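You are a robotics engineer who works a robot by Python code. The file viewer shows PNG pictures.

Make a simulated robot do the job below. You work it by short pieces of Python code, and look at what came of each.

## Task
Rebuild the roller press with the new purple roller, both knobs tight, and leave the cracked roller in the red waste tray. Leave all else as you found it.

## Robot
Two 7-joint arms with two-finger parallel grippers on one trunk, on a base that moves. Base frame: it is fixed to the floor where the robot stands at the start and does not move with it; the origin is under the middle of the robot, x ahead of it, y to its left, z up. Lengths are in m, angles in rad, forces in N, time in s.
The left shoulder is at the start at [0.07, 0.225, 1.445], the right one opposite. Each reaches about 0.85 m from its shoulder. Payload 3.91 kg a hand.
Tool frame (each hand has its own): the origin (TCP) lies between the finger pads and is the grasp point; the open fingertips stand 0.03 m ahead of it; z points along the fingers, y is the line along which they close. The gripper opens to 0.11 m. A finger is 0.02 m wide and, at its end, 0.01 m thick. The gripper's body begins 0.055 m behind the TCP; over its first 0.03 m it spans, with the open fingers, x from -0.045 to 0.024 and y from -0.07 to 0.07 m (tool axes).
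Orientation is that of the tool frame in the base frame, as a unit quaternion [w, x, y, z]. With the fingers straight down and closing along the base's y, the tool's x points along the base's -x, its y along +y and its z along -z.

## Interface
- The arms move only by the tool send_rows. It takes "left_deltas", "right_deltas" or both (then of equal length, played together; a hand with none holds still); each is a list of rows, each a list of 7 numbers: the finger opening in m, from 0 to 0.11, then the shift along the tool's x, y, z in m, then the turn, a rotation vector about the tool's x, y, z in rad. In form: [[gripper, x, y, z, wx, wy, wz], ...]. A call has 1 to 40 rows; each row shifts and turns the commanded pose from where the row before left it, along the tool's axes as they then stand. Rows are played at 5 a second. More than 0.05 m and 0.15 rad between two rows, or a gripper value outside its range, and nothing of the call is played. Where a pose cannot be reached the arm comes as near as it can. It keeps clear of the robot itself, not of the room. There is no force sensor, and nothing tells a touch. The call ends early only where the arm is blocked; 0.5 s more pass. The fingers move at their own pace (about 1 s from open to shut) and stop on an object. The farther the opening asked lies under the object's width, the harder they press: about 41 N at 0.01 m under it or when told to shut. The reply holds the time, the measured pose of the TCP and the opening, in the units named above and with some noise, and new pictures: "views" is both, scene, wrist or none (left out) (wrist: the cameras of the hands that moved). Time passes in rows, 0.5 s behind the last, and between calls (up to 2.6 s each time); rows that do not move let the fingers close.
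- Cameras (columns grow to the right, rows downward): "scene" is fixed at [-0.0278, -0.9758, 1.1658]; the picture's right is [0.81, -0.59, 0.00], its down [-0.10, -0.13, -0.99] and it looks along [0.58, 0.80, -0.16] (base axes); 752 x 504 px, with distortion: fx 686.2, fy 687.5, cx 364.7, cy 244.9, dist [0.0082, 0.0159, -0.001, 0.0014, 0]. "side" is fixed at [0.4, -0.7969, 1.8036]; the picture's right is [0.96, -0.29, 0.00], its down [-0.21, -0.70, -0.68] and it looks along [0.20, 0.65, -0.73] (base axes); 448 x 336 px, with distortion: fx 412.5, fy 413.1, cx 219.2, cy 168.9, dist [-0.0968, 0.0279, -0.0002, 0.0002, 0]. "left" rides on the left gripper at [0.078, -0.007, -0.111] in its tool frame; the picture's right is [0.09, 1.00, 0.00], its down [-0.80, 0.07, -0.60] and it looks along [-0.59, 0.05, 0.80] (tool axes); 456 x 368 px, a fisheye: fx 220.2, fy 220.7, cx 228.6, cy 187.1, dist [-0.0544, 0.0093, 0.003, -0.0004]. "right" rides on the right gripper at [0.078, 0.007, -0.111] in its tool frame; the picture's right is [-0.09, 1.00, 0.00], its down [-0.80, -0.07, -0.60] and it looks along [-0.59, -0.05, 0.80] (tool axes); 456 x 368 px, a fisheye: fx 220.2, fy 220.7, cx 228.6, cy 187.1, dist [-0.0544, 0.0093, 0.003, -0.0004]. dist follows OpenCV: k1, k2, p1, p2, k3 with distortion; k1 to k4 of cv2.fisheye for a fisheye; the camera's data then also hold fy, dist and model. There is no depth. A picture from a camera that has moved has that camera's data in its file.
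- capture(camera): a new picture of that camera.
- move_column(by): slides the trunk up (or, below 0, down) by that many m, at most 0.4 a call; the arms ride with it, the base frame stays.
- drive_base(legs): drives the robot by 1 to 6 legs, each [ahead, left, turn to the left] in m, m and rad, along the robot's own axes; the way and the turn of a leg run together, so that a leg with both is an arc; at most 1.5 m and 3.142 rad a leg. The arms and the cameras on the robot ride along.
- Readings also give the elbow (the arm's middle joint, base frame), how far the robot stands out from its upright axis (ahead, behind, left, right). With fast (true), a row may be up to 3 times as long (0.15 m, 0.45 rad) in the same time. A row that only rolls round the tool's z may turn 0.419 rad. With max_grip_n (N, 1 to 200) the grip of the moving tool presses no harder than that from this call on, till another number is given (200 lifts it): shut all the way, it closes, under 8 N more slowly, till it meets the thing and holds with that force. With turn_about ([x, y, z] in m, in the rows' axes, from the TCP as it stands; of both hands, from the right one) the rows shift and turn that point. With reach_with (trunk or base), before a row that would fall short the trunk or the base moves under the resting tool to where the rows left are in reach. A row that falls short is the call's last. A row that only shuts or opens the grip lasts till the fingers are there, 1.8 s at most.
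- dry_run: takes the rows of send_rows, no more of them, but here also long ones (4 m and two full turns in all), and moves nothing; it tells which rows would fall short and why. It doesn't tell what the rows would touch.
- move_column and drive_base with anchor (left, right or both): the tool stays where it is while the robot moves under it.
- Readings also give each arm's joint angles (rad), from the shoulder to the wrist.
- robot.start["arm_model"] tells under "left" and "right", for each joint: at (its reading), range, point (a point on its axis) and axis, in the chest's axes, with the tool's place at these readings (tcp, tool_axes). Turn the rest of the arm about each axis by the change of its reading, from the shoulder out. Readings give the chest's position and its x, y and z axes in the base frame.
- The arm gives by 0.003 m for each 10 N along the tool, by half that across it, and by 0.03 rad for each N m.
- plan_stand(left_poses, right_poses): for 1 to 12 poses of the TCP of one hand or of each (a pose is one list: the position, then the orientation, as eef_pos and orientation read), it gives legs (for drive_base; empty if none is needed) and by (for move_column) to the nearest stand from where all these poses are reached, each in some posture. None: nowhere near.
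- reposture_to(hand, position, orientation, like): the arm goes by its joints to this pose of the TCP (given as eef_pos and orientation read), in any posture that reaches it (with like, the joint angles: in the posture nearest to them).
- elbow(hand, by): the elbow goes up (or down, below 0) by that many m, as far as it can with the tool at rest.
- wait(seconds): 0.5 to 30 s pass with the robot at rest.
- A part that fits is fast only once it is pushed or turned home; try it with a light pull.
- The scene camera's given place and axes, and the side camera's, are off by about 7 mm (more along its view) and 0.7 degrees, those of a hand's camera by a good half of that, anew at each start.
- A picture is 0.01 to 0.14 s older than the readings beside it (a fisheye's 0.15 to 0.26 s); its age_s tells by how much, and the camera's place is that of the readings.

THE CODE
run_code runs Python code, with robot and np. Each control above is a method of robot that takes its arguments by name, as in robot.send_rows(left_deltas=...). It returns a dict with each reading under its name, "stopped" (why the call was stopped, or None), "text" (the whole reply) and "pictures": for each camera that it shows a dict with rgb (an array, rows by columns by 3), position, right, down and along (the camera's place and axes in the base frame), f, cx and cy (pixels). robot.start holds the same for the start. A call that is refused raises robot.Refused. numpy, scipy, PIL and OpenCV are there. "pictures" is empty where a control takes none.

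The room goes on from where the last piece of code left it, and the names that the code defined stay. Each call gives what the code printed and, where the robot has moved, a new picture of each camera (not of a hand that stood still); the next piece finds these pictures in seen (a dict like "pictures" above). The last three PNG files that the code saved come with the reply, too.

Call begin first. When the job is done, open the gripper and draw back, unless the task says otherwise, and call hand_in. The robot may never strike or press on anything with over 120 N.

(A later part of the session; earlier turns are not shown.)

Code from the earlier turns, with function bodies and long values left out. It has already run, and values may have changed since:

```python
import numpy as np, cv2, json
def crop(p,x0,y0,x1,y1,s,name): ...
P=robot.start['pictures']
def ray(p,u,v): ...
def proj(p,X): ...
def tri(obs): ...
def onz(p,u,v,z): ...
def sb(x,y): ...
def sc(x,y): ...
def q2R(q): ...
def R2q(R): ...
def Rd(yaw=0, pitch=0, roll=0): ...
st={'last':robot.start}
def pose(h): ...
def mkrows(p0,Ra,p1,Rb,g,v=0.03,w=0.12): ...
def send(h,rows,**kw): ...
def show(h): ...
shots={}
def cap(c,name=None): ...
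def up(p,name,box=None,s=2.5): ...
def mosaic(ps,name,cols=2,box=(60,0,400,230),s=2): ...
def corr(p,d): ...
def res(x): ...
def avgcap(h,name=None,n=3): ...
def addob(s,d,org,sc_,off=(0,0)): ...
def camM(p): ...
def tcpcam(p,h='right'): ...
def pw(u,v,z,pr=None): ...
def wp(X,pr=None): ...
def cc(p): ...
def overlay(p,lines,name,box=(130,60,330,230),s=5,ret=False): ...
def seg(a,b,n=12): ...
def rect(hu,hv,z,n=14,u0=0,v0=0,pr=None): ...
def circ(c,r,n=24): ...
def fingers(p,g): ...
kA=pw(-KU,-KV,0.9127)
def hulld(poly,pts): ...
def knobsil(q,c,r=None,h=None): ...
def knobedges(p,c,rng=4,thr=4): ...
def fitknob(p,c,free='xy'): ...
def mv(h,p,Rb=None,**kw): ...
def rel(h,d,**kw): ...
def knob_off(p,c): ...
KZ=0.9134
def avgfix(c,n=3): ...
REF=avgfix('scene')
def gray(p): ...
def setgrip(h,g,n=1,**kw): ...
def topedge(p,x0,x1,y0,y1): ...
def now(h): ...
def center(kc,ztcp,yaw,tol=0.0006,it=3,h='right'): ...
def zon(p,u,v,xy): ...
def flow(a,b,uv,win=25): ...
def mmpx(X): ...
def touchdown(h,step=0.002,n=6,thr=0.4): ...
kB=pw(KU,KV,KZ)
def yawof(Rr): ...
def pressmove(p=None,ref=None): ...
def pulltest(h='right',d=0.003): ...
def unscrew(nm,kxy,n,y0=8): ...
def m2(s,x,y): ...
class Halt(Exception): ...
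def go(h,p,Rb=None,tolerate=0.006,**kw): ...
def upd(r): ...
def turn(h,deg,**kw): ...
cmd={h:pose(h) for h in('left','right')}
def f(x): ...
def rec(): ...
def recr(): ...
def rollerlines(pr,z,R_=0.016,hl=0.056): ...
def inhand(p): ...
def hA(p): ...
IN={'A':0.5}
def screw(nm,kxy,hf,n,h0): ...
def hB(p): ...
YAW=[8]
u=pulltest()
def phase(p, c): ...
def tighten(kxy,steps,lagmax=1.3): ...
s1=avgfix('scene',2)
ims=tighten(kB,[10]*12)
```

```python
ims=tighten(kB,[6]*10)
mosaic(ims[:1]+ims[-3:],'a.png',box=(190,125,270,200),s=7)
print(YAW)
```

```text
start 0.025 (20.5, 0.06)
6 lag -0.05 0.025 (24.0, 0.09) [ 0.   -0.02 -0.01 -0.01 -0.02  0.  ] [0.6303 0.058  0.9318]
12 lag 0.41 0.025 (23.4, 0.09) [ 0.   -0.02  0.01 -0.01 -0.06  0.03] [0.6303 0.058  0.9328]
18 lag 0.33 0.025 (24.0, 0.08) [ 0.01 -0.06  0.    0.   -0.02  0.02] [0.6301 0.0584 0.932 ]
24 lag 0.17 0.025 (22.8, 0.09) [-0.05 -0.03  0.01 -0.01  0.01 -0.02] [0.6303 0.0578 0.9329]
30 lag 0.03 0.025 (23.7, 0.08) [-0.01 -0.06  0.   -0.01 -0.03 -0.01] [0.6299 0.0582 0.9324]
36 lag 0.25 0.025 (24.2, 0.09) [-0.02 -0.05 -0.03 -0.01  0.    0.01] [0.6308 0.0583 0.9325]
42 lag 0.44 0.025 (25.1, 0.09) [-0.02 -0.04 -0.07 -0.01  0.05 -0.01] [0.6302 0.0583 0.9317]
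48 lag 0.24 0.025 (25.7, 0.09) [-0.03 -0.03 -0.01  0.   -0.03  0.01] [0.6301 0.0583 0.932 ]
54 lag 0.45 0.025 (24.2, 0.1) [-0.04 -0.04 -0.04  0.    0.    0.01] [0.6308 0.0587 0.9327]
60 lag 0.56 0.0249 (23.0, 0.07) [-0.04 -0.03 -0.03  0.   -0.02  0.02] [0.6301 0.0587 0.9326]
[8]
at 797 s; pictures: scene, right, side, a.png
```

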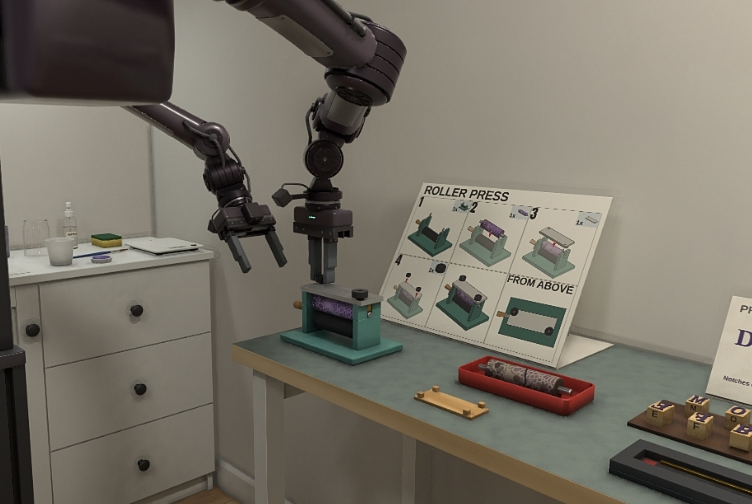

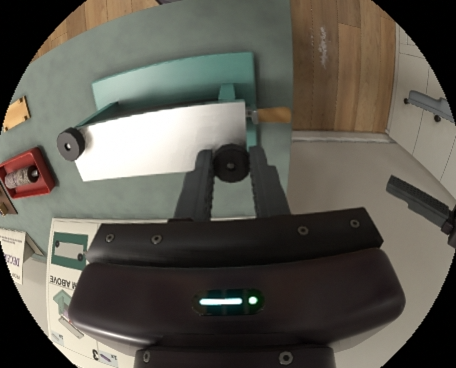

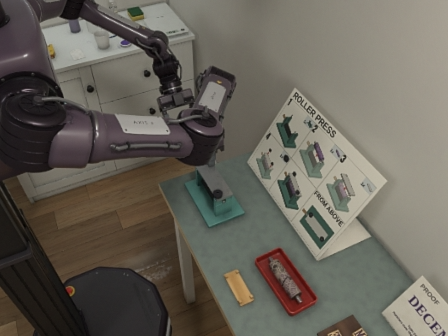

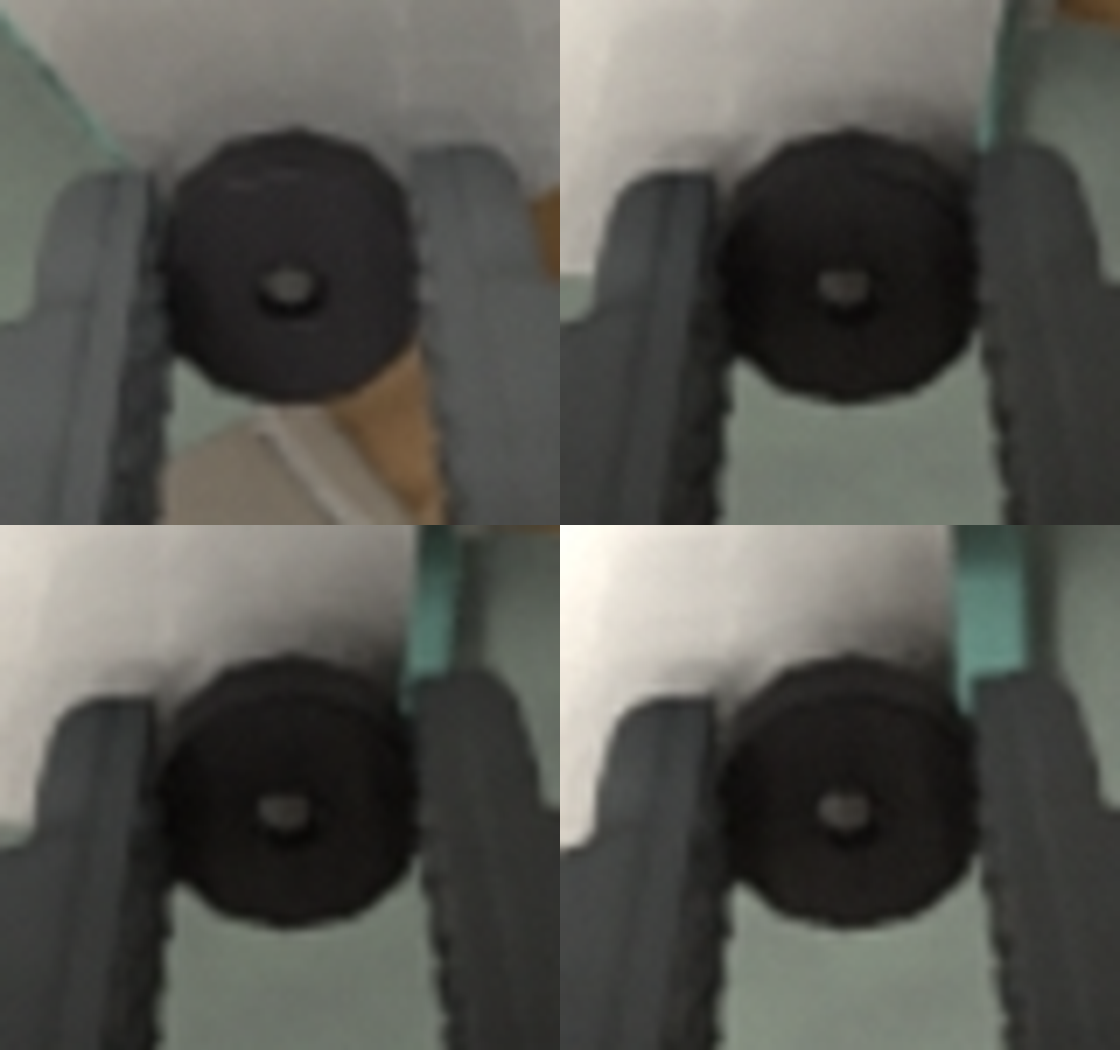

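```python
IN['B']+=0.5
setgrip('right',0.045);s1=avgfix('scene',2);print('height',hB(s1))
turn('right',128-YAW[0],step=0.3);YAW[0]=128
print(center([kB[0],kB[1],KZ],0.932,128))
setgrip('right',0.0)
ims=tighten(kB,[5]*12)
mosaic(ims[:1]+ims[-5:],'a.png',cols=3,box=(190,125,270,200),s=6)
```

```text
height 0.20184266128520675
[ 0.5 -0.4  0.1]
start 0.0267 (26.1, 0.12)
5 lag 0.38 0.0268 (26.4, 0.24) [ 0.03 -0.05  0.01  0.01  0.04 -0.04] [0.6306 0.0579 0.9323]
10 lag 0.56 0.0265 (0.2, 0.18) [ 0.03 -0.01  0.03  0.    0.04 -0.03] [0.6305 0.0581 0.9326]
15 lag 0.33 0.0264 (5.5, 0.17) [-0.01 -0.02  0.    0.01 -0.01  0.  ] [0.6303 0.059  0.9318]
20 lag 0.20 0.0264 (9.2, 0.15) [ 0.01 -0.03 -0.02  0.    0.    0.  ] [0.6307 0.058  0.9322]
25 lag 0.26 0.0257 (15.4, 0.22) [ 0.03 -0.05 -0.02  0.    0.01 -0.02] [0.6299 0.0582 0.9311]
30 lag 0.28 0.0251 (20.9, 0.12) [-0.02 -0.05  0.    0.01  0.   -0.01] [0.6313 0.058  0.9322]
35 lag 0.56 0.0248 (23.4, 0.16) [ 0.01 -0.04  0.01  0.01  0.    0.  ] [0.6315 0.0583 0.9321]
40 lag 0.63 0.0248 (23.7, 0.17) [ 0.   -0.03  0.02  0.01 -0.01  0.  ] [0.6309 0.0583 0.9321]
45 lag 0.90 0.0248 (24.2, 0.16) [-0.03 -0.04  0.04  0.    0.    0.  ] [0.6313 0.058  0.9317]
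50 lag 1.40 0.0252 (0.5, 0.09) [ 0.01 -0.03  0.02  0.    0.01  0.  ] [0.631  0.0585 0.9323]
resist
at 815 s; pictures: scene, right, side, a.png
```

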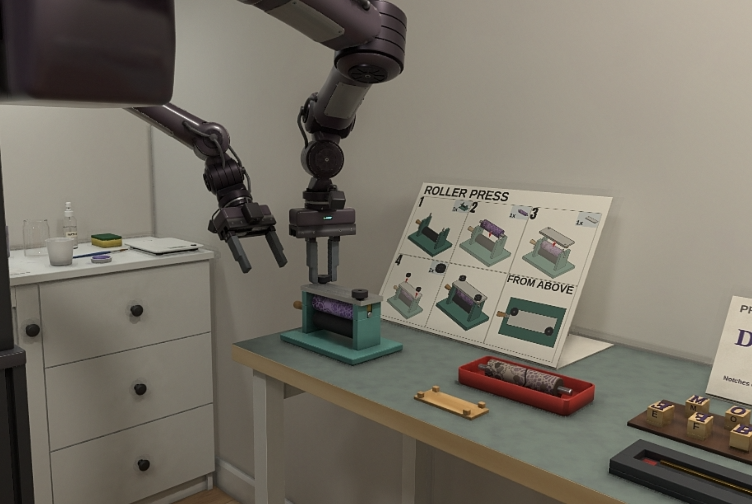

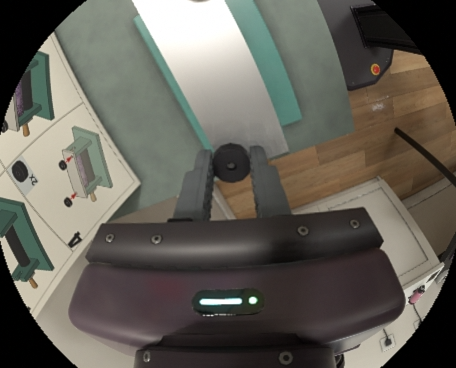

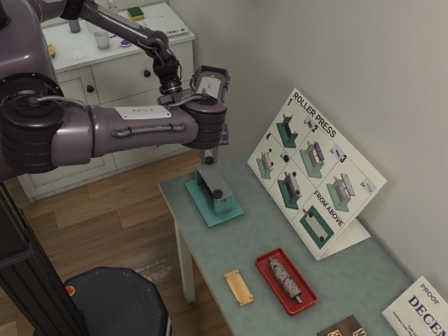

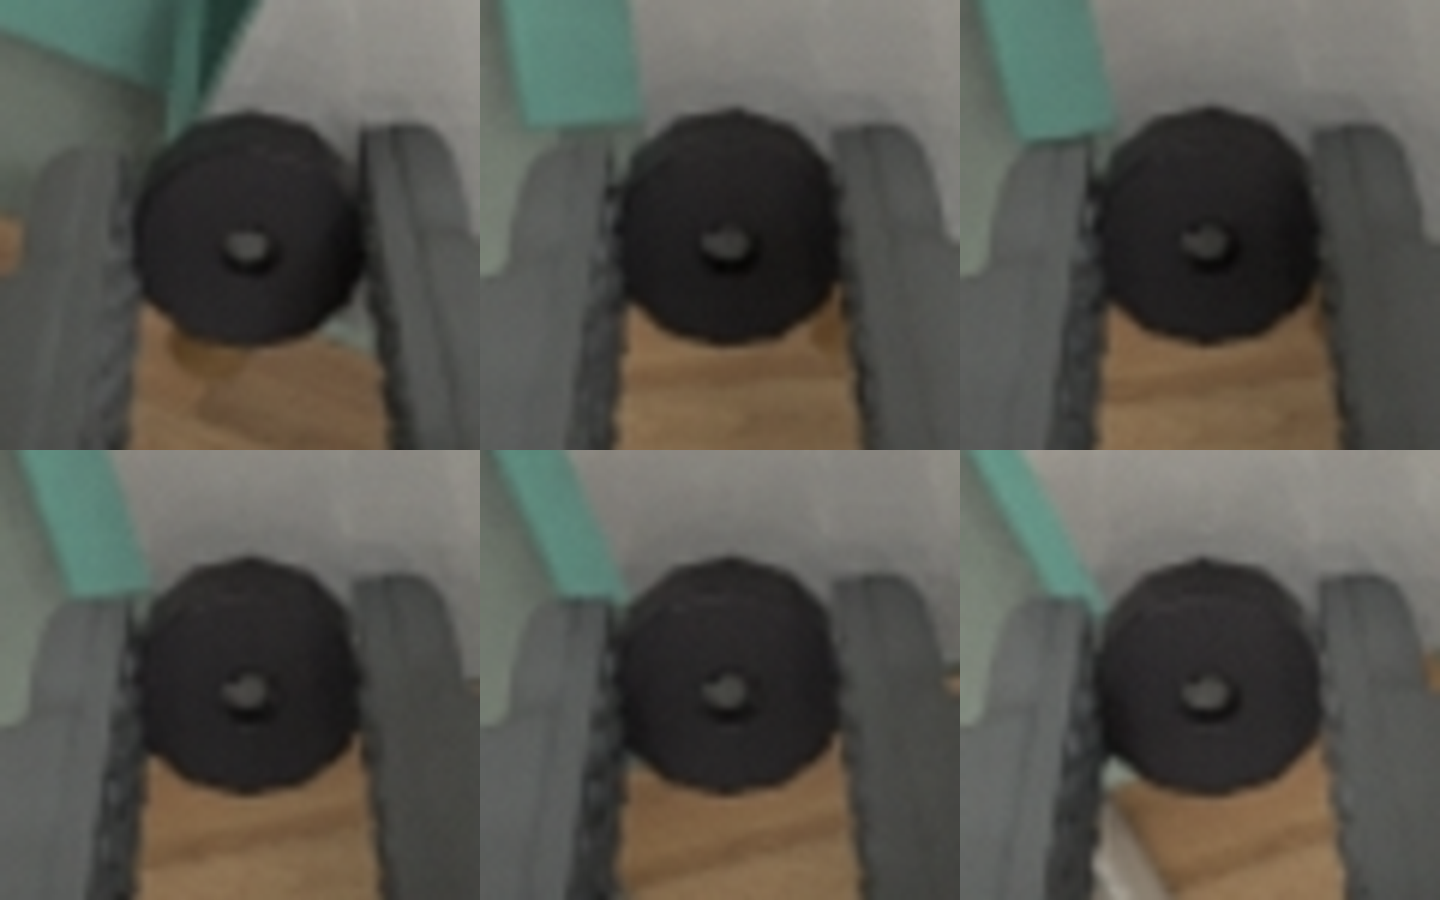

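```python
setgrip('right',0.045);s1=avgfix('scene',2)
cmd['right']=pose('right');rel('right',[0,0,0.03],v=0.01,quiet=True)
mv('right',[kA[0],kA[1],0.962],Rd(98),v=0.02,quiet=True)
mv('right',[kA[0],kA[1],0.95],Rd(188),v=0.01);YAW=[188]
s1=avgfix('scene',2);print('heights',hA(s1),hB(s1))
print(center([kA[0],kA[1],KZ+.0006],0.95,188))
rel('right',[0,0,-0.0175],v=0.006,quiet=True)
print(center([kA[0],kA[1],KZ+.0006],0.9325,188))
setgrip('right',0.0)
ims=tighten(kA,[15]*12)
mosaic(ims[:1]+ims[-5:],'a.png',cols=3,box=(190,125,270,200),s=6)
```

```text
right pos [ 0.6172 -0.075   0.9502] z [-0.0058 -0.0024 -1.    ] yaw -172.1 grip 0.0446 q [1.536, 0.419, -2.089, 1.606, -1.042, -0.051, -0.358]
  err mm [-0.0421  1.4353  0.2   ] deg [-0.1382  0.3348 -0.0899]
heights 0.5892712875596453 -0.20470881061094134
[ 0.4 -0.5  0.4]
[ 1.4 -0.2  2.5]
start 0.0247 (19.3, 0.09)
15 lag -0.09 0.0247 (20.1, 0.11) [ 0.05  0.02  0.02 -0.02  0.03 -0.01] [ 0.6173 -0.0771  0.9339]
30 lag 0.08 0.0247 (20.0, 0.09) [ 0.06  0.01 -0.01 -0.02  0.01  0.  ] [ 0.6165 -0.0769  0.9334]
45 lag 0.01 0.0247 (20.4, 0.08) [ 0.01  0.03  0.02  0.    0.03 -0.04] [ 0.6167 -0.0775  0.9338]
60 lag 0.12 0.0247 (19.8, 0.09) [ 0.04  0.    0.02 -0.02  0.05 -0.04] [ 0.6173 -0.0779  0.9337]
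75 lag -0.08 0.0247 (19.2, 0.11) [ 0.02 -0.01 -0.06 -0.01  0.03 -0.04] [ 0.6171 -0.0785  0.9333]
90 lag 0.03 0.0247 (19.6, 0.12) [ 0.01 -0.02 -0.02 -0.04  0.02 -0.03] [ 0.617  -0.0784  0.9337]
105 lag 0.14 0.0247 (20.1, 0.13) [ 0.02  0.01 -0.07 -0.05  0.02 -0.01] [ 0.6168 -0.0779  0.9339]
120 lag -0.02 0.0247 (20.7, 0.14) [ 0.    0.   -0.04 -0.03  0.03 -0.03] [ 0.6162 -0.0784  0.9338]
135 lag 0.12 0.0247 (20.2, 0.14) [ 0.01  0.   -0.03 -0.03  0.01 -0.01] [ 0.6167 -0.0781  0.9339]
150 lag 0.05 0.0247 (22.2, 0.15) [ 0.01  0.04 -0.02 -0.03  0.03 -0.02] [ 0.616  -0.0781  0.9339]
165 lag 0.04 0.0247 (21.8, 0.14) [ 0.01  0.01 -0.01 -0.01  0.02 -0.02] [ 0.6161 -0.0769  0.9338]
180 lag 0.07 0.0247 (23.1, 0.12) [-0.01  0.    0.02 -0.04  0.01 -0.03] [ 0.6163 -0.0774  0.9338]
at 849 s; pictures: scene, right, side, a.png
```

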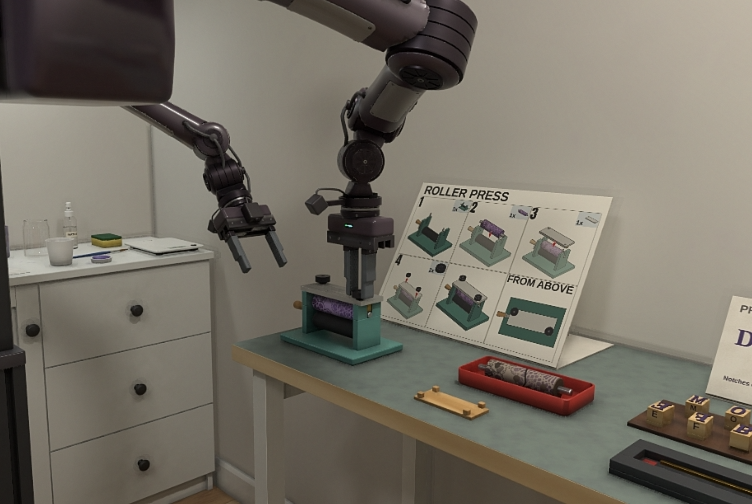

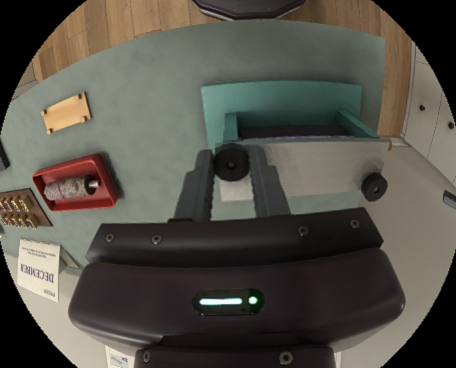

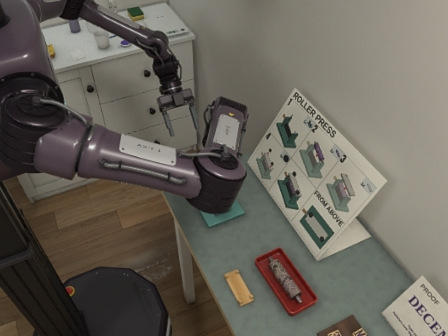

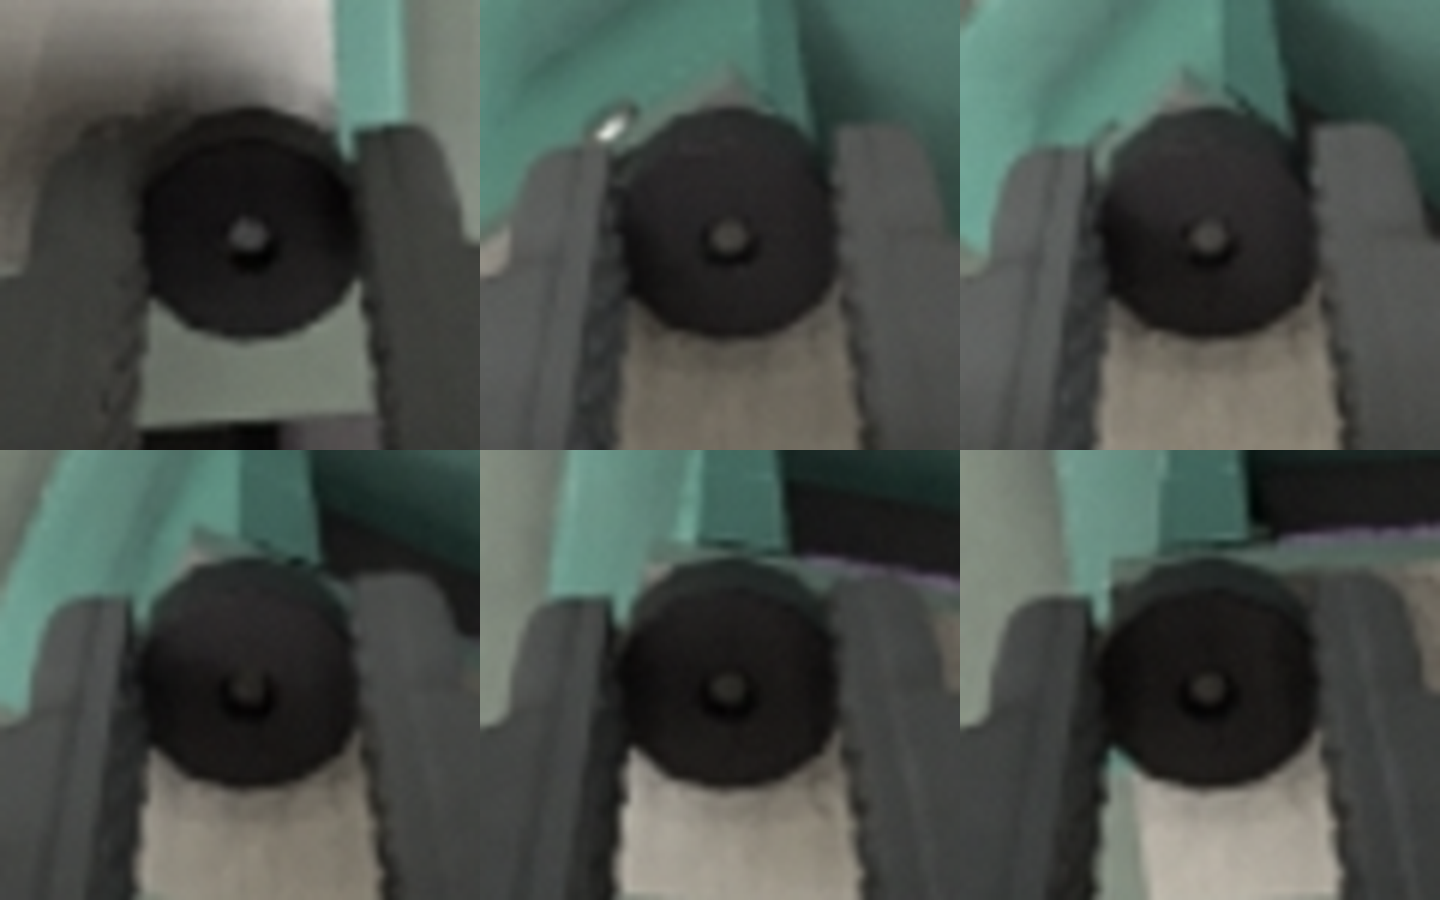

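```python
IN['A']+=0.5
setgrip('right',0.045);s1=avgfix('scene',2);print('height',hA(s1))
turn('right',188-YAW[0],step=0.3);YAW[0]=188
print(center([kA[0],kA[1],KZ],0.932,188,it=5))
setgrip('right',0.0)
ims=tighten(kA,[10]*9+[6]*15)
mosaic(ims[:1]+ims[-5:],'a.png',cols=3,box=(190,125,270,200),s=6);print(YAW)
```

```text
height 0.34187843609995977
[ 0.2 -0.1 -0.2]
start 0.025 (21.1, 0.09)
10 lag -0.04 0.025 (19.7, 0.1) [ 0.01  0.01 -0.03  0.    0.    0.  ] [ 0.6167 -0.0772  0.9324]
20 lag 0.06 0.025 (19.8, 0.11) [-0.01  0.04 -0.05 -0.01  0.    0.  ] [ 0.6164 -0.0766  0.9325]
30 lag 0.13 0.025 (19.8, 0.09) [ 0.03 -0.01 -0.04 -0.01  0.    0.  ] [ 0.6168 -0.0774  0.9322]
40 lag 0.34 0.025 (19.2, 0.11) [0.02 0.03 0.   0.   0.   0.  ] [ 0.6167 -0.0767  0.932 ]
50 lag 0.05 0.025 (19.9, 0.12) [ 0.    0.05 -0.04  0.    0.   -0.01] [ 0.6168 -0.0765  0.9317]
60 lag 0.36 0.025 (20.6, 0.1) [0.01 0.06 0.02 0.   0.   0.  ] [ 0.6168 -0.077   0.9325]
70 lag 0.08 0.025 (19.7, 0.12) [ 0.01  0.04 -0.02 -0.01  0.02 -0.02] [ 0.6169 -0.0771  0.9326]
80 lag 0.06 0.025 (21.1, 0.11) [ 0.    0.03 -0.02  0.    0.02 -0.01] [ 0.6168 -0.0765  0.9319]
90 lag -0.04 0.025 (20.6, 0.12) [ 0.01  0.07 -0.08 -0.02  0.   -0.02] [ 0.6175 -0.077   0.932 ]
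96 lag 0.09 0.025 (22.7, 0.11) [ 0.01  0.05 -0.07  0.   -0.01  0.  ] [ 0.617  -0.0771  0.9327]
102 lag 0.43 0.025 (22.0, 0.1) [ 0.04  0.06 -0.1  -0.01  0.02 -0.01] [ 0.6175 -0.0772  0.932 ]
108 lag 0.10 0.025 (22.3, 0.11) [ 0.02  0.06 -0.08 -0.01 -0.01 -0.01] [ 0.6169 -0.0767  0.9328]
114 lag 0.44 0.025 (23.4, 0.16) [ 0.03  0.04 -0.07 -0.01  0.03 -0.03] [ 0.617  -0.077   0.9317]
120 lag 0.48 0.025 (21.6, 0.13) [ 0.02  0.04 -0.09 -0.01  0.   -0.01] [ 0.6171 -0.077   0.9323]
126 lag 0.35 0.025 (21.9, 0.11) [ 0.03  0.05 -0.09 -0.01 -0.01  0.  ] [ 0.6173 -0.0769  0.9321]
132 lag 0.34 0.025 (22.3, 0.11) [ 0.02  0.05 -0.09 -0.02  0.    0.  ] [ 0.6173 -0.0767  0.9321]
138 lag 0.11 0.025 (21.0, 0.13) [ 0.02  0.04 -0.07  0.    0.   -0.02] [ 0.6173 -0.0768  0.9327]
144 lag 0.20 0.025 (22.7, 0.13) [ 0.01  0.04 -0.07  0.   -0.01  0.  ] [ 0.6173 -0.0772  0.9314]
150 lag 0.40 0.025 (23.8, 0.15) [ 0.04  0.08 -0.05 -0.01  0.03 -0.03] [ 0.6168 -0.0777  0.9316]
156 lag 0.44 0.025 (22.9, 0.13) [ 0.03  0.05 -0.05  0.    0.02 -0.02] [ 0.6167 -0.0772  0.9322]
162 lag 0.31 0.025 (23.1, 0.15) [ 0.03  0.05 -0.08 -0.02  0.03 -0.02] [ 0.6169 -0.077   0.9319]
168 lag 0.49 0.025 (22.8, 0.15) [-0.01  0.04 -0.06  0.    0.03 -0.02] [ 0.6168 -0.0774  0.932 ]
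174 lag 0.53 0.0246 (23.1, 0.17) [ 0.03  0.03 -0.04 -0.02  0.03 -0.01] [ 0.6168 -0.077   0.9319]
180 lag 0.44 0.0246 (23.0, 0.15) [ 0.03  0.02 -0.07 -0.03  0.02  0.  ] [ 0.6162 -0.0767  0.9326]
[8]
at 886 s; pictures: scene, side, a.png
```

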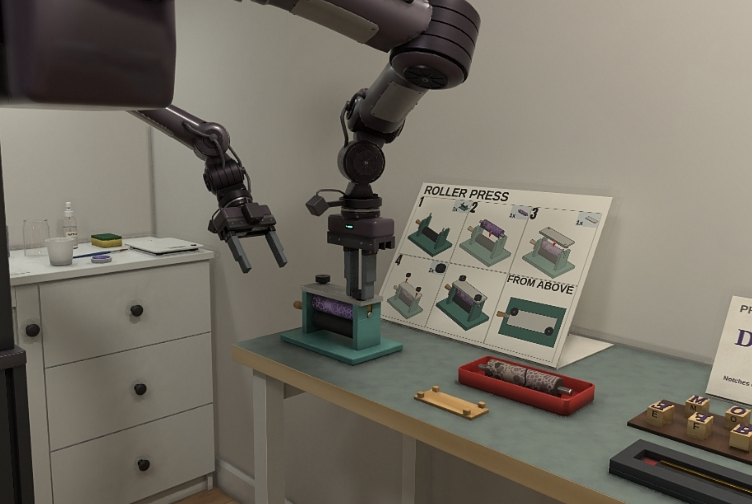

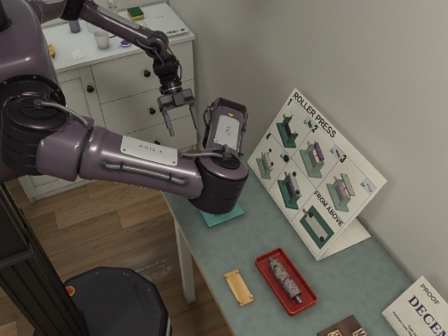

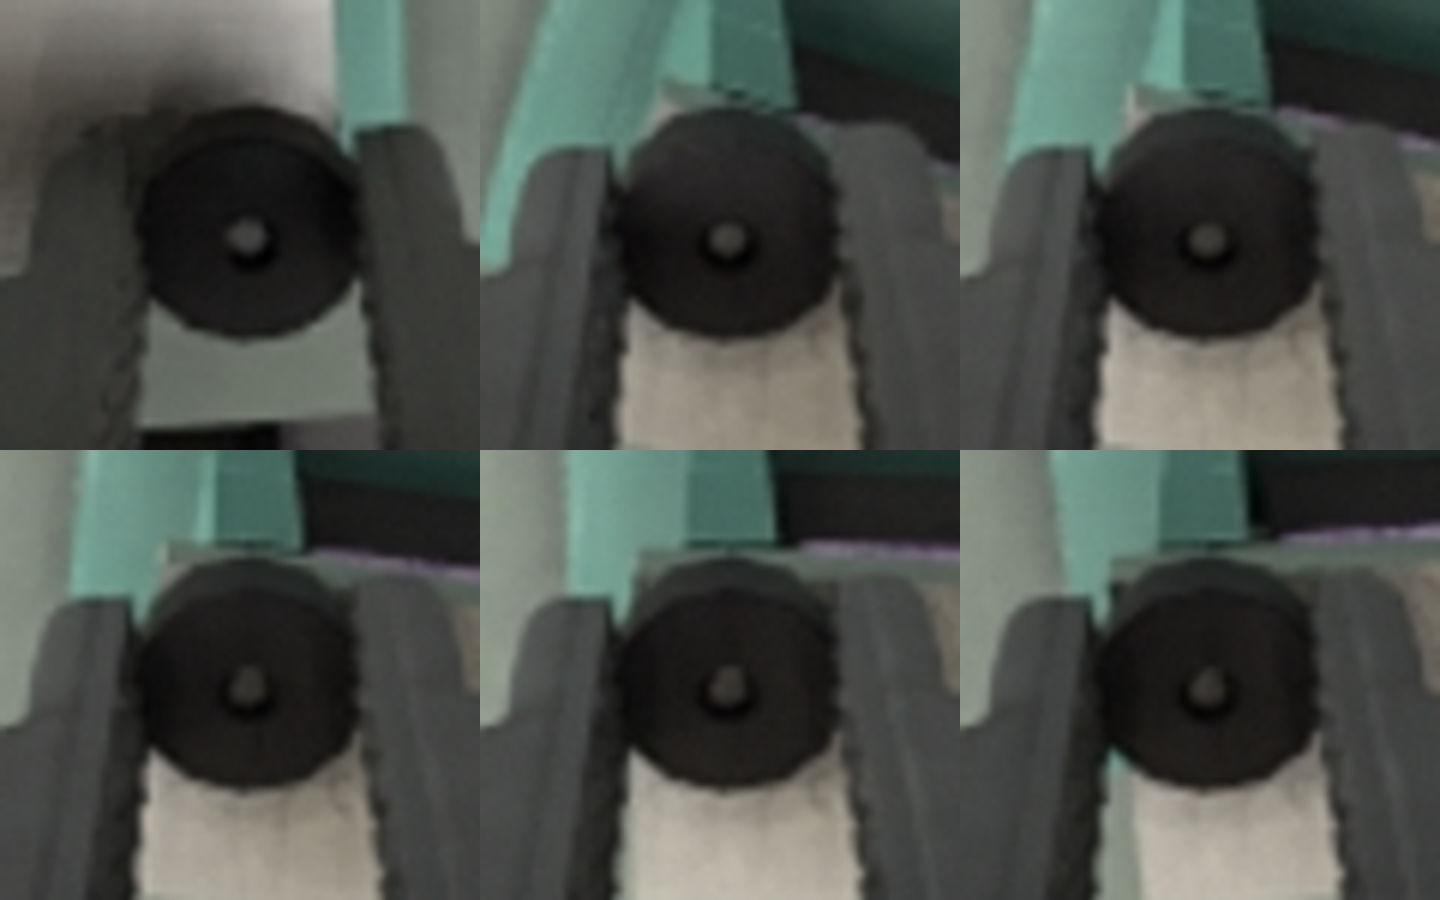

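```python
IN['A']+=0.5
setgrip('right',0.045);s1=avgfix('scene',2);print('height',hA(s1))
turn('right',188-YAW[0],step=0.3);YAW[0]=188
print(center([kA[0],kA[1],KZ],0.932,188,it=5))
setgrip('right',0.0)
ims=tighten(kA,[4]*16)
mosaic(ims[:1]+ims[-5:],'a.png',cols=3,box=(190,125,270,200),s=6);print(YAW)
```

```text
height 0.22950144647829118
[-0.1 -0.6  0.3]
start 0.0249 (22.8, 0.2)
4 lag 1.52 0.0255 (27.6, 0.09) [ 0.    0.02 -0.01 -0.01 -0.01  0.02] [ 0.6167 -0.0767  0.9317]
resist
[184]
at 894 s; pictures: scene, right, side, a.png
```

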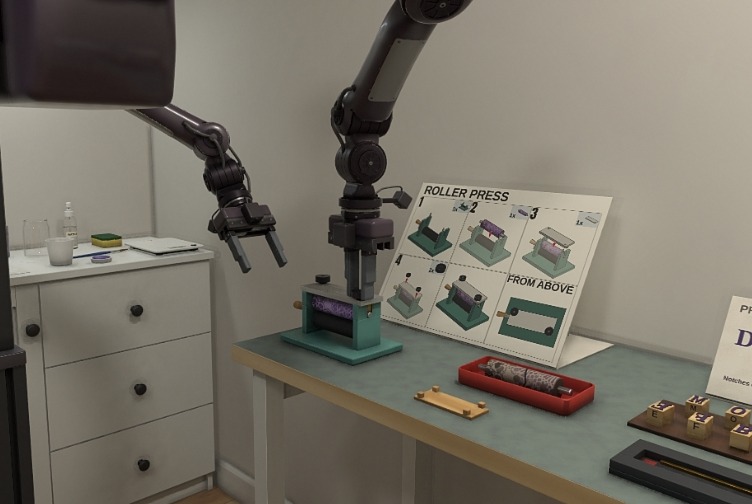

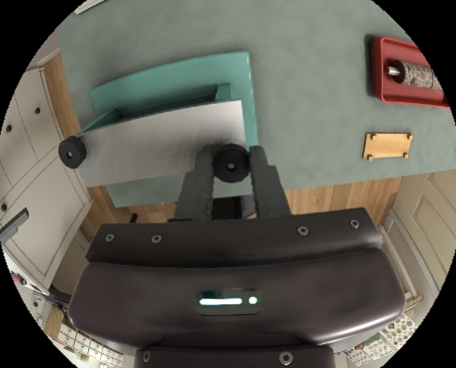

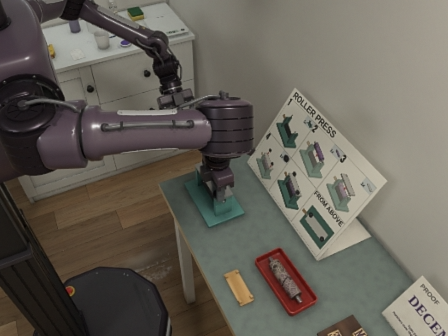

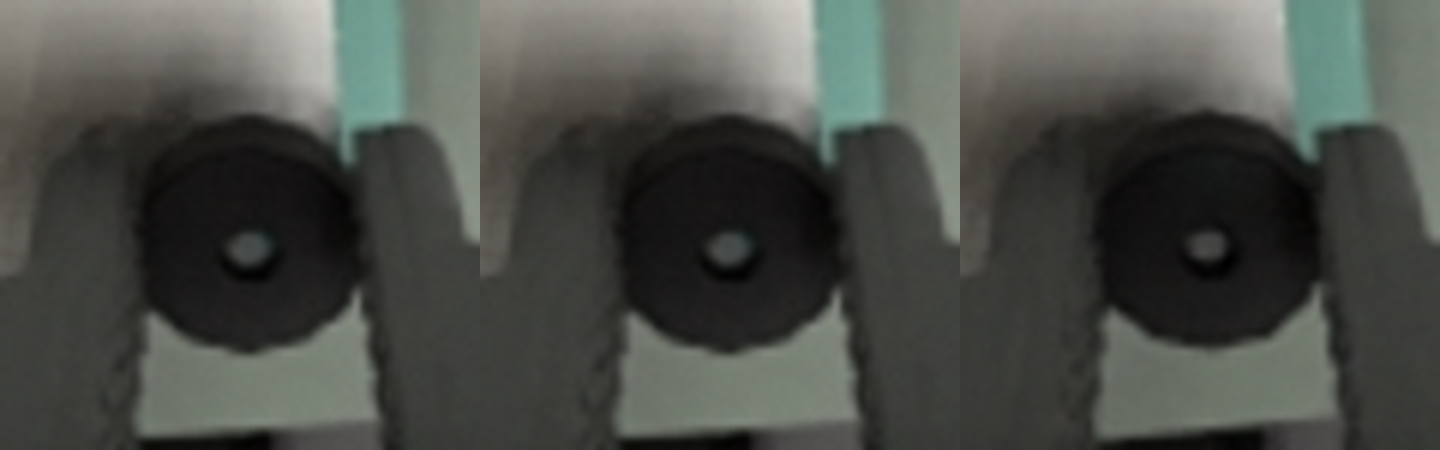

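```python
setgrip('right',0.045)
turn('right',7);YAW[0]+=7
print(center([kA[0],kA[1],KZ],0.932,YAW[0],it=5))
setgrip('right',0.0)
ims=tighten(kA,[1]*12,lagmax=1.7)
mosaic(ims[:1]+ims[-5:],'a.png',cols=3,box=(190,125,270,200),s=6);print(YAW)
```

```text
[ 0.2 -0.3  0.7]
start 0.0248 (20.1, 0.2)
1 lag 0.52 0.0248 (20.9, 0.18) [ 0.02 -0.01  0.02 -0.01 -0.03  0.03] [ 0.6159 -0.0781  0.932 ]
2 lag 0.75 0.0248 (20.5, 0.17) [ 0.    0.   -0.02 -0.01  0.01  0.01] [ 0.6164 -0.0777  0.931 ]
3 lag 0.93 0.0248 (21.5, 0.18) [-0.01  0.   -0.03 -0.01 -0.02  0.03] [ 0.6155 -0.0783  0.9323]
4 lag 1.18 0.0251 (22.7, 0.14) [ 0.    0.   -0.03  0.   -0.02  0.03] [ 0.6159 -0.0776  0.9313]
5 lag 1.29 0.0251 (22.4, 0.11) [ 0.    0.02  0.04  0.01 -0.02  0.03] [ 0.6158 -0.0771  0.9315]
6 lag 1.36 0.0252 (24.5, 0.1) [ 0.07  0.04 -0.03 -0.02  0.    0.  ] [ 0.6158 -0.0778  0.9313]
7 lag 1.36 0.0252 (24.7, 0.07) [ 0.08  0.03 -0.04 -0.01  0.    0.01] [ 0.6159 -0.0782  0.9312]
8 lag 1.55 0.0253 (26.2, 0.11) [ 0.03  0.   -0.04 -0.02  0.    0.01] [ 0.6158 -0.0781  0.9318]
9 lag 1.11 0.0257 (26.7, 0.21) [ 0.07  0.05 -0.04 -0.02 -0.02  0.03] [ 0.6159 -0.0768  0.9315]
resist
[182]
at 908 s; pictures: scene, side, a.png
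```

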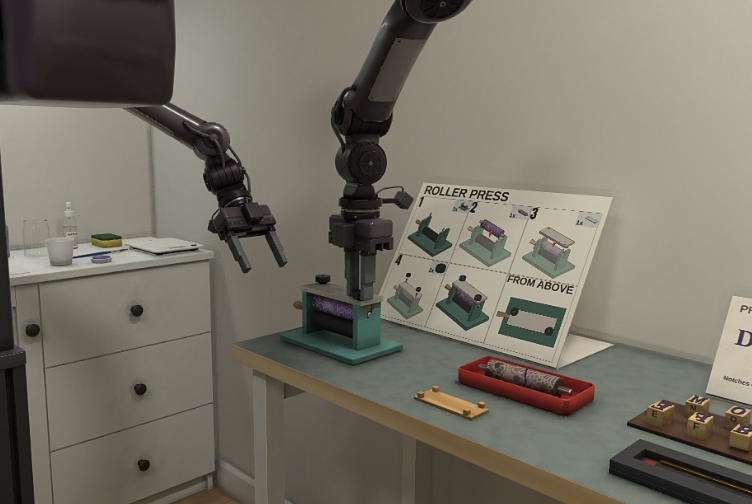

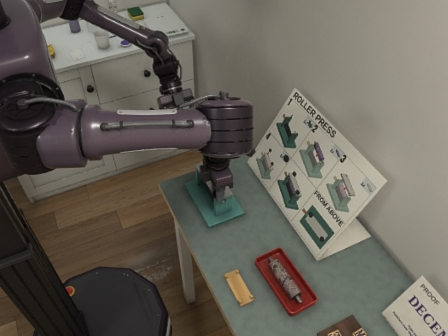

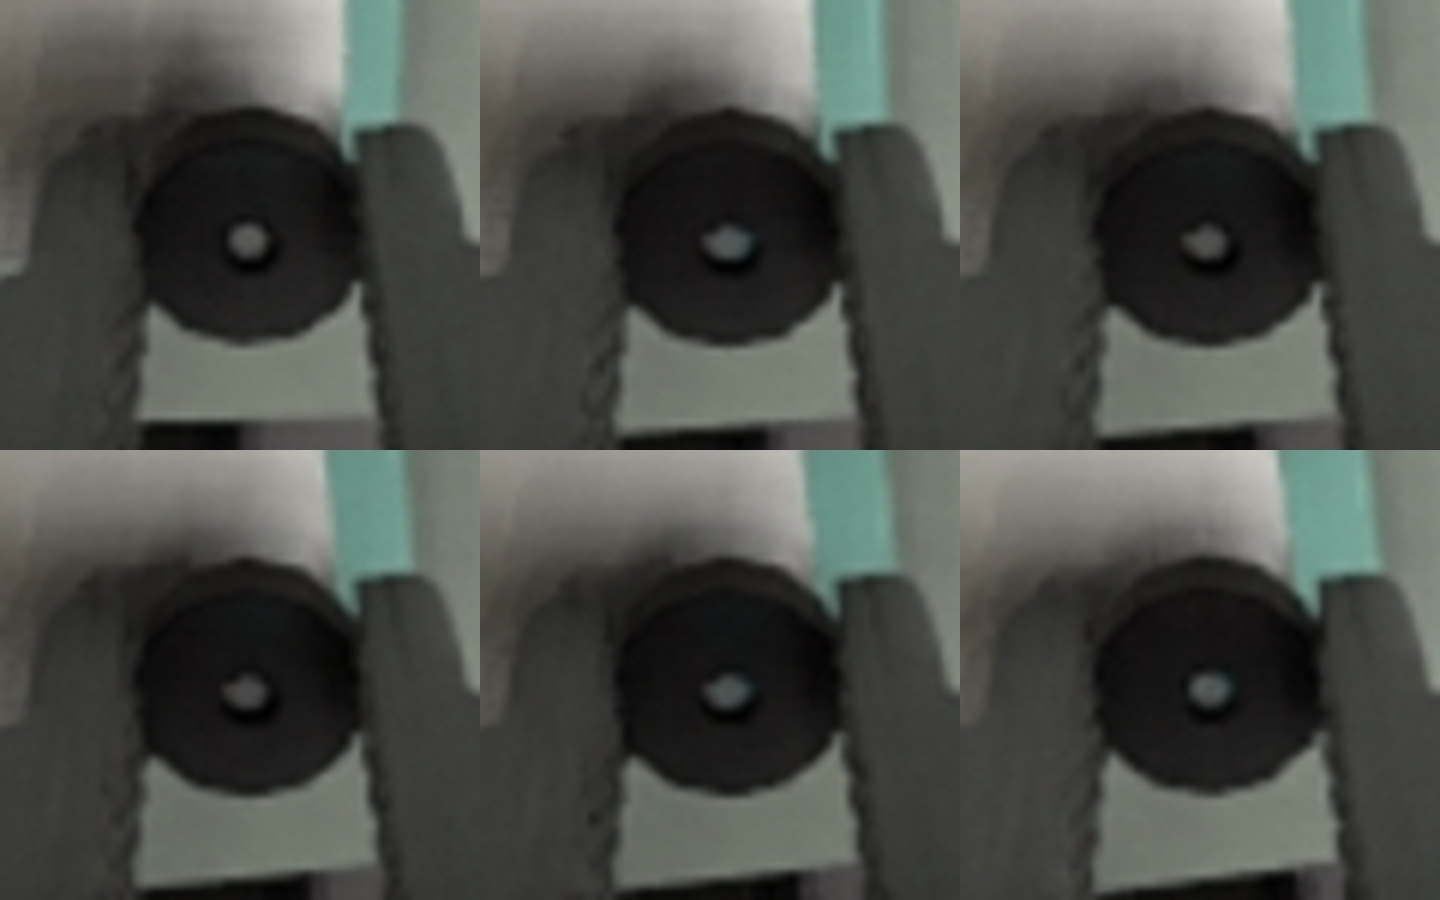

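```python
setgrip('right',0.045)
cmd['right']=pose('right');rel('right',[0,0,0.03],v=0.01,quiet=True)
mv('right',[kB[0],kB[1],0.962],Rd(87),v=0.02,quiet=True);YAW=[87]
mv('right',[kB[0],kB[1],0.95],Rd(87),v=0.01)
print(center([kB[0],kB[1],KZ],0.95,87))
rel('right',[0,0,-0.017],v=0.006,quiet=True)
print(center([kB[0],kB[1],KZ],0.9322,87,it=5))
setgrip('right',0.0)
ims=tighten(kB,[1.5]*12,lagmax=1.7)
mosaic(ims[:1]+ims[-5:],'a.png',cols=3,box=(190,125,270,200),s=6);print(YAW)
```

```text
right pos [0.6338 0.0583 0.9506] z [-0.0057  0.0001 -1.    ] yaw 87.0 grip 0.0447 q [1.354, 0.045, -1.803, 1.133, -1.262, -0.093, 1.318]
  err mm [1.6421 0.4647 0.6   ] deg [0.0085 0.3242 0.0001]
[-0.  -0.2 -0.1]
[-0.1  0.4  0.9]
start 0.0249 (17.9, 0.11)
1.5 lag 0.56 0.0249 (20.0, 0.1) [ 0.05 -0.01  0.06  0.01  0.    0.01] [0.631  0.0575 0.9316]
3.0 lag 0.83 0.025 (22.2, 0.04) [ 0.01 -0.02 -0.02  0.    0.    0.01] [0.6314 0.0573 0.9317]
4.5 lag 0.84 0.025 (25.1, 0.1) [ 0.02 -0.01  0.02  0.01  0.05 -0.02] [0.6312 0.0576 0.9315]
6.0 lag 1.28 0.0251 (26.1, 0.1) [ 0.02 -0.01 -0.01  0.01  0.01 -0.01] [0.6311 0.0584 0.9312]
7.5 lag 1.11 0.0256 (26.1, 0.19) [ 0.04 -0.03 -0.01  0.01  0.03 -0.01] [0.6309 0.059  0.9314]
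resist
[79.5]
at 926 s; pictures: scene, right, side, a.png
```

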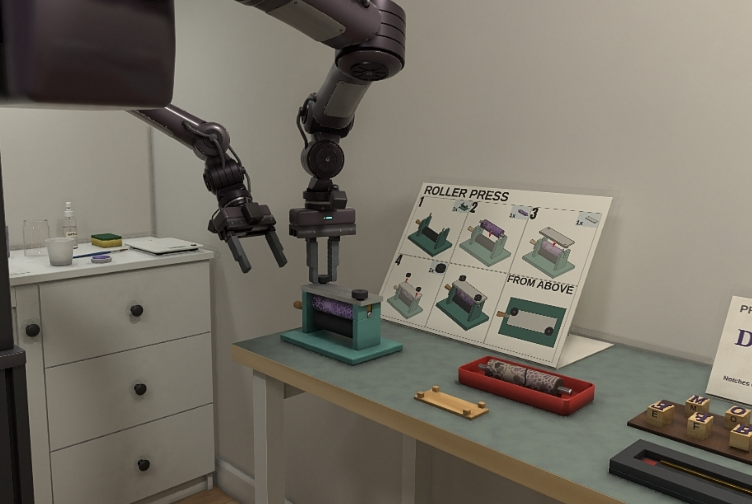

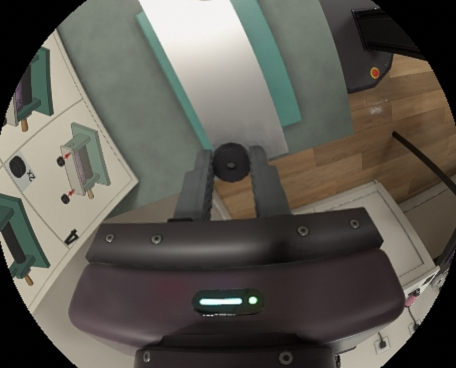

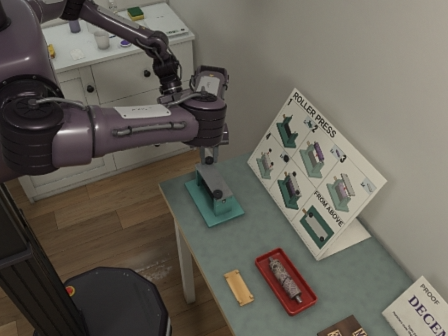

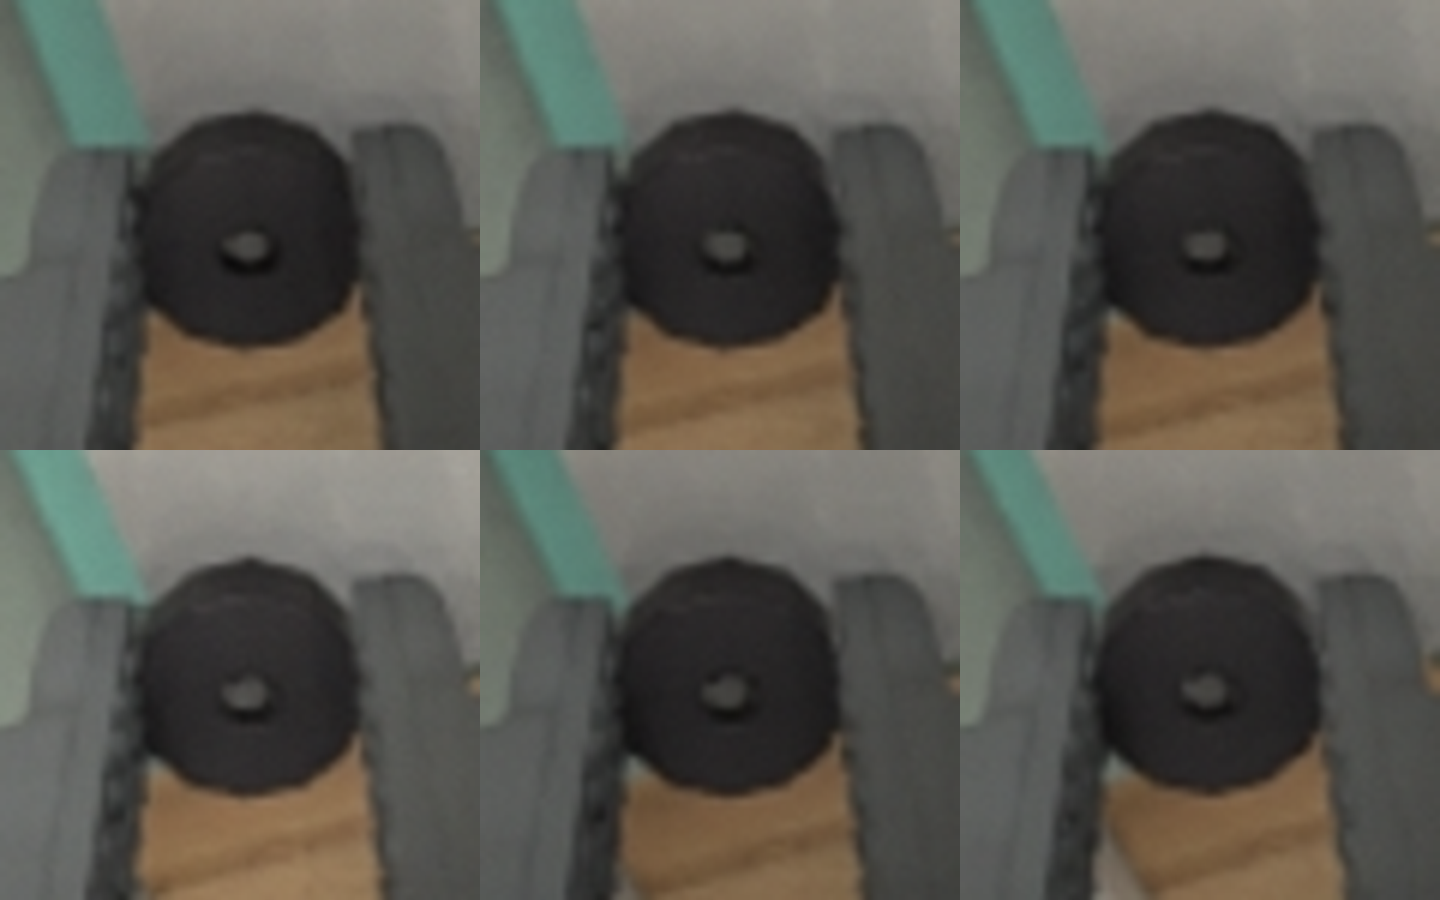

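```python
setgrip('right',0.05)
cmd['right']=pose('right');rel('right',[0,0,0.04],v=0.01,quiet=True)
mv('right',[0.62,-0.02,0.98],Rd(9.6),g=0.11,v=0.02,quiet=True)
mv('right',[0.58,-0.02,0.96],Rd(9.6,30),v=0.02);f1=avgcap('right','f1',2)
mv('right',[0.60,-0.10,0.99],Rd(50,10),v=0.02,quiet=True)
mv('right',[0.635,-0.10,0.965],Rd(100,30),v=0.02);f2=avgcap('right','f2',2)
mv('right',[0.62,-0.18,1.02],Rd(90,5),v=0.02,quiet=True)
mv('right',[0.54,-0.27,1.02],Rd(40),v=0.025)
cmd['left']=pose('left');mv('left',[0.54,0.30,1.0],Rd(-60,15),g=0.11,v=0.025)
mosaic([shots['t2'],f1,shots['t0'],f2],'a.png',box=(110,30,350,215),s=3)
s1=avgfix('scene',2);print('heights vs start',hA(s1),hB(s1),pressmove(s1))
mosaic([P['scene'],s1],'b.png',cols=1,box=(230,240,752,480),s=2.5)
mosaic([REF,s1],'c.png',box=(290,260,390,345),s=7)
```

```text
right pos [ 0.5806 -0.0213  0.9585] z [ 0.4966  0.0835 -0.864 ] yaw 9.8 grip 0.1099 q [1.26, 0.428, -1.864, 1.883, -1.133, -0.92, 2.925]
  err mm [ 0.6 -1.3 -1.5] deg [-0.116  -0.2577  0.2201]
right pos [ 0.6351 -0.1025  0.9647] z [-0.0875  0.49   -0.8673] yaw 100.4 grip 0.1099 q [1.401, 0.855, -1.934, 1.663, -0.719, 0.216, 0.789]
  err mm [ 0.1 -2.5 -0.3] deg [-0.1139 -0.2058  0.4463]
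right pos [ 0.5413 -0.2728  1.0199] z [-0.0007  0.0019 -1.    ] yaw 40.1 grip 0.1099 q [1.595, 1.265, -1.958, 2.175, -1.258, -0.199, 1.913]
  err mm [ 1.3 -2.8 -0.1] deg [0.1077 0.0392 0.1327]
left pos [0.5417 0.3    0.9998] z [ 0.1315 -0.2245 -0.9656] yaw -59.9 grip 0.1098 q [1.265, 1.203, -1.609, 1.843, -1.066, -0.042, 0.944]
  err mm [ 1.7  0.  -0.2] deg [-0.0352 -0.0991  0.1035]
heights vs start -0.4310353700419637 -0.4050874852032507 [ 0.33 -0.47 -0.14  0.01 -0.09  0.08]
at 945 s; pictures: scene, right, left, side, a.png, b.png, c.png
```

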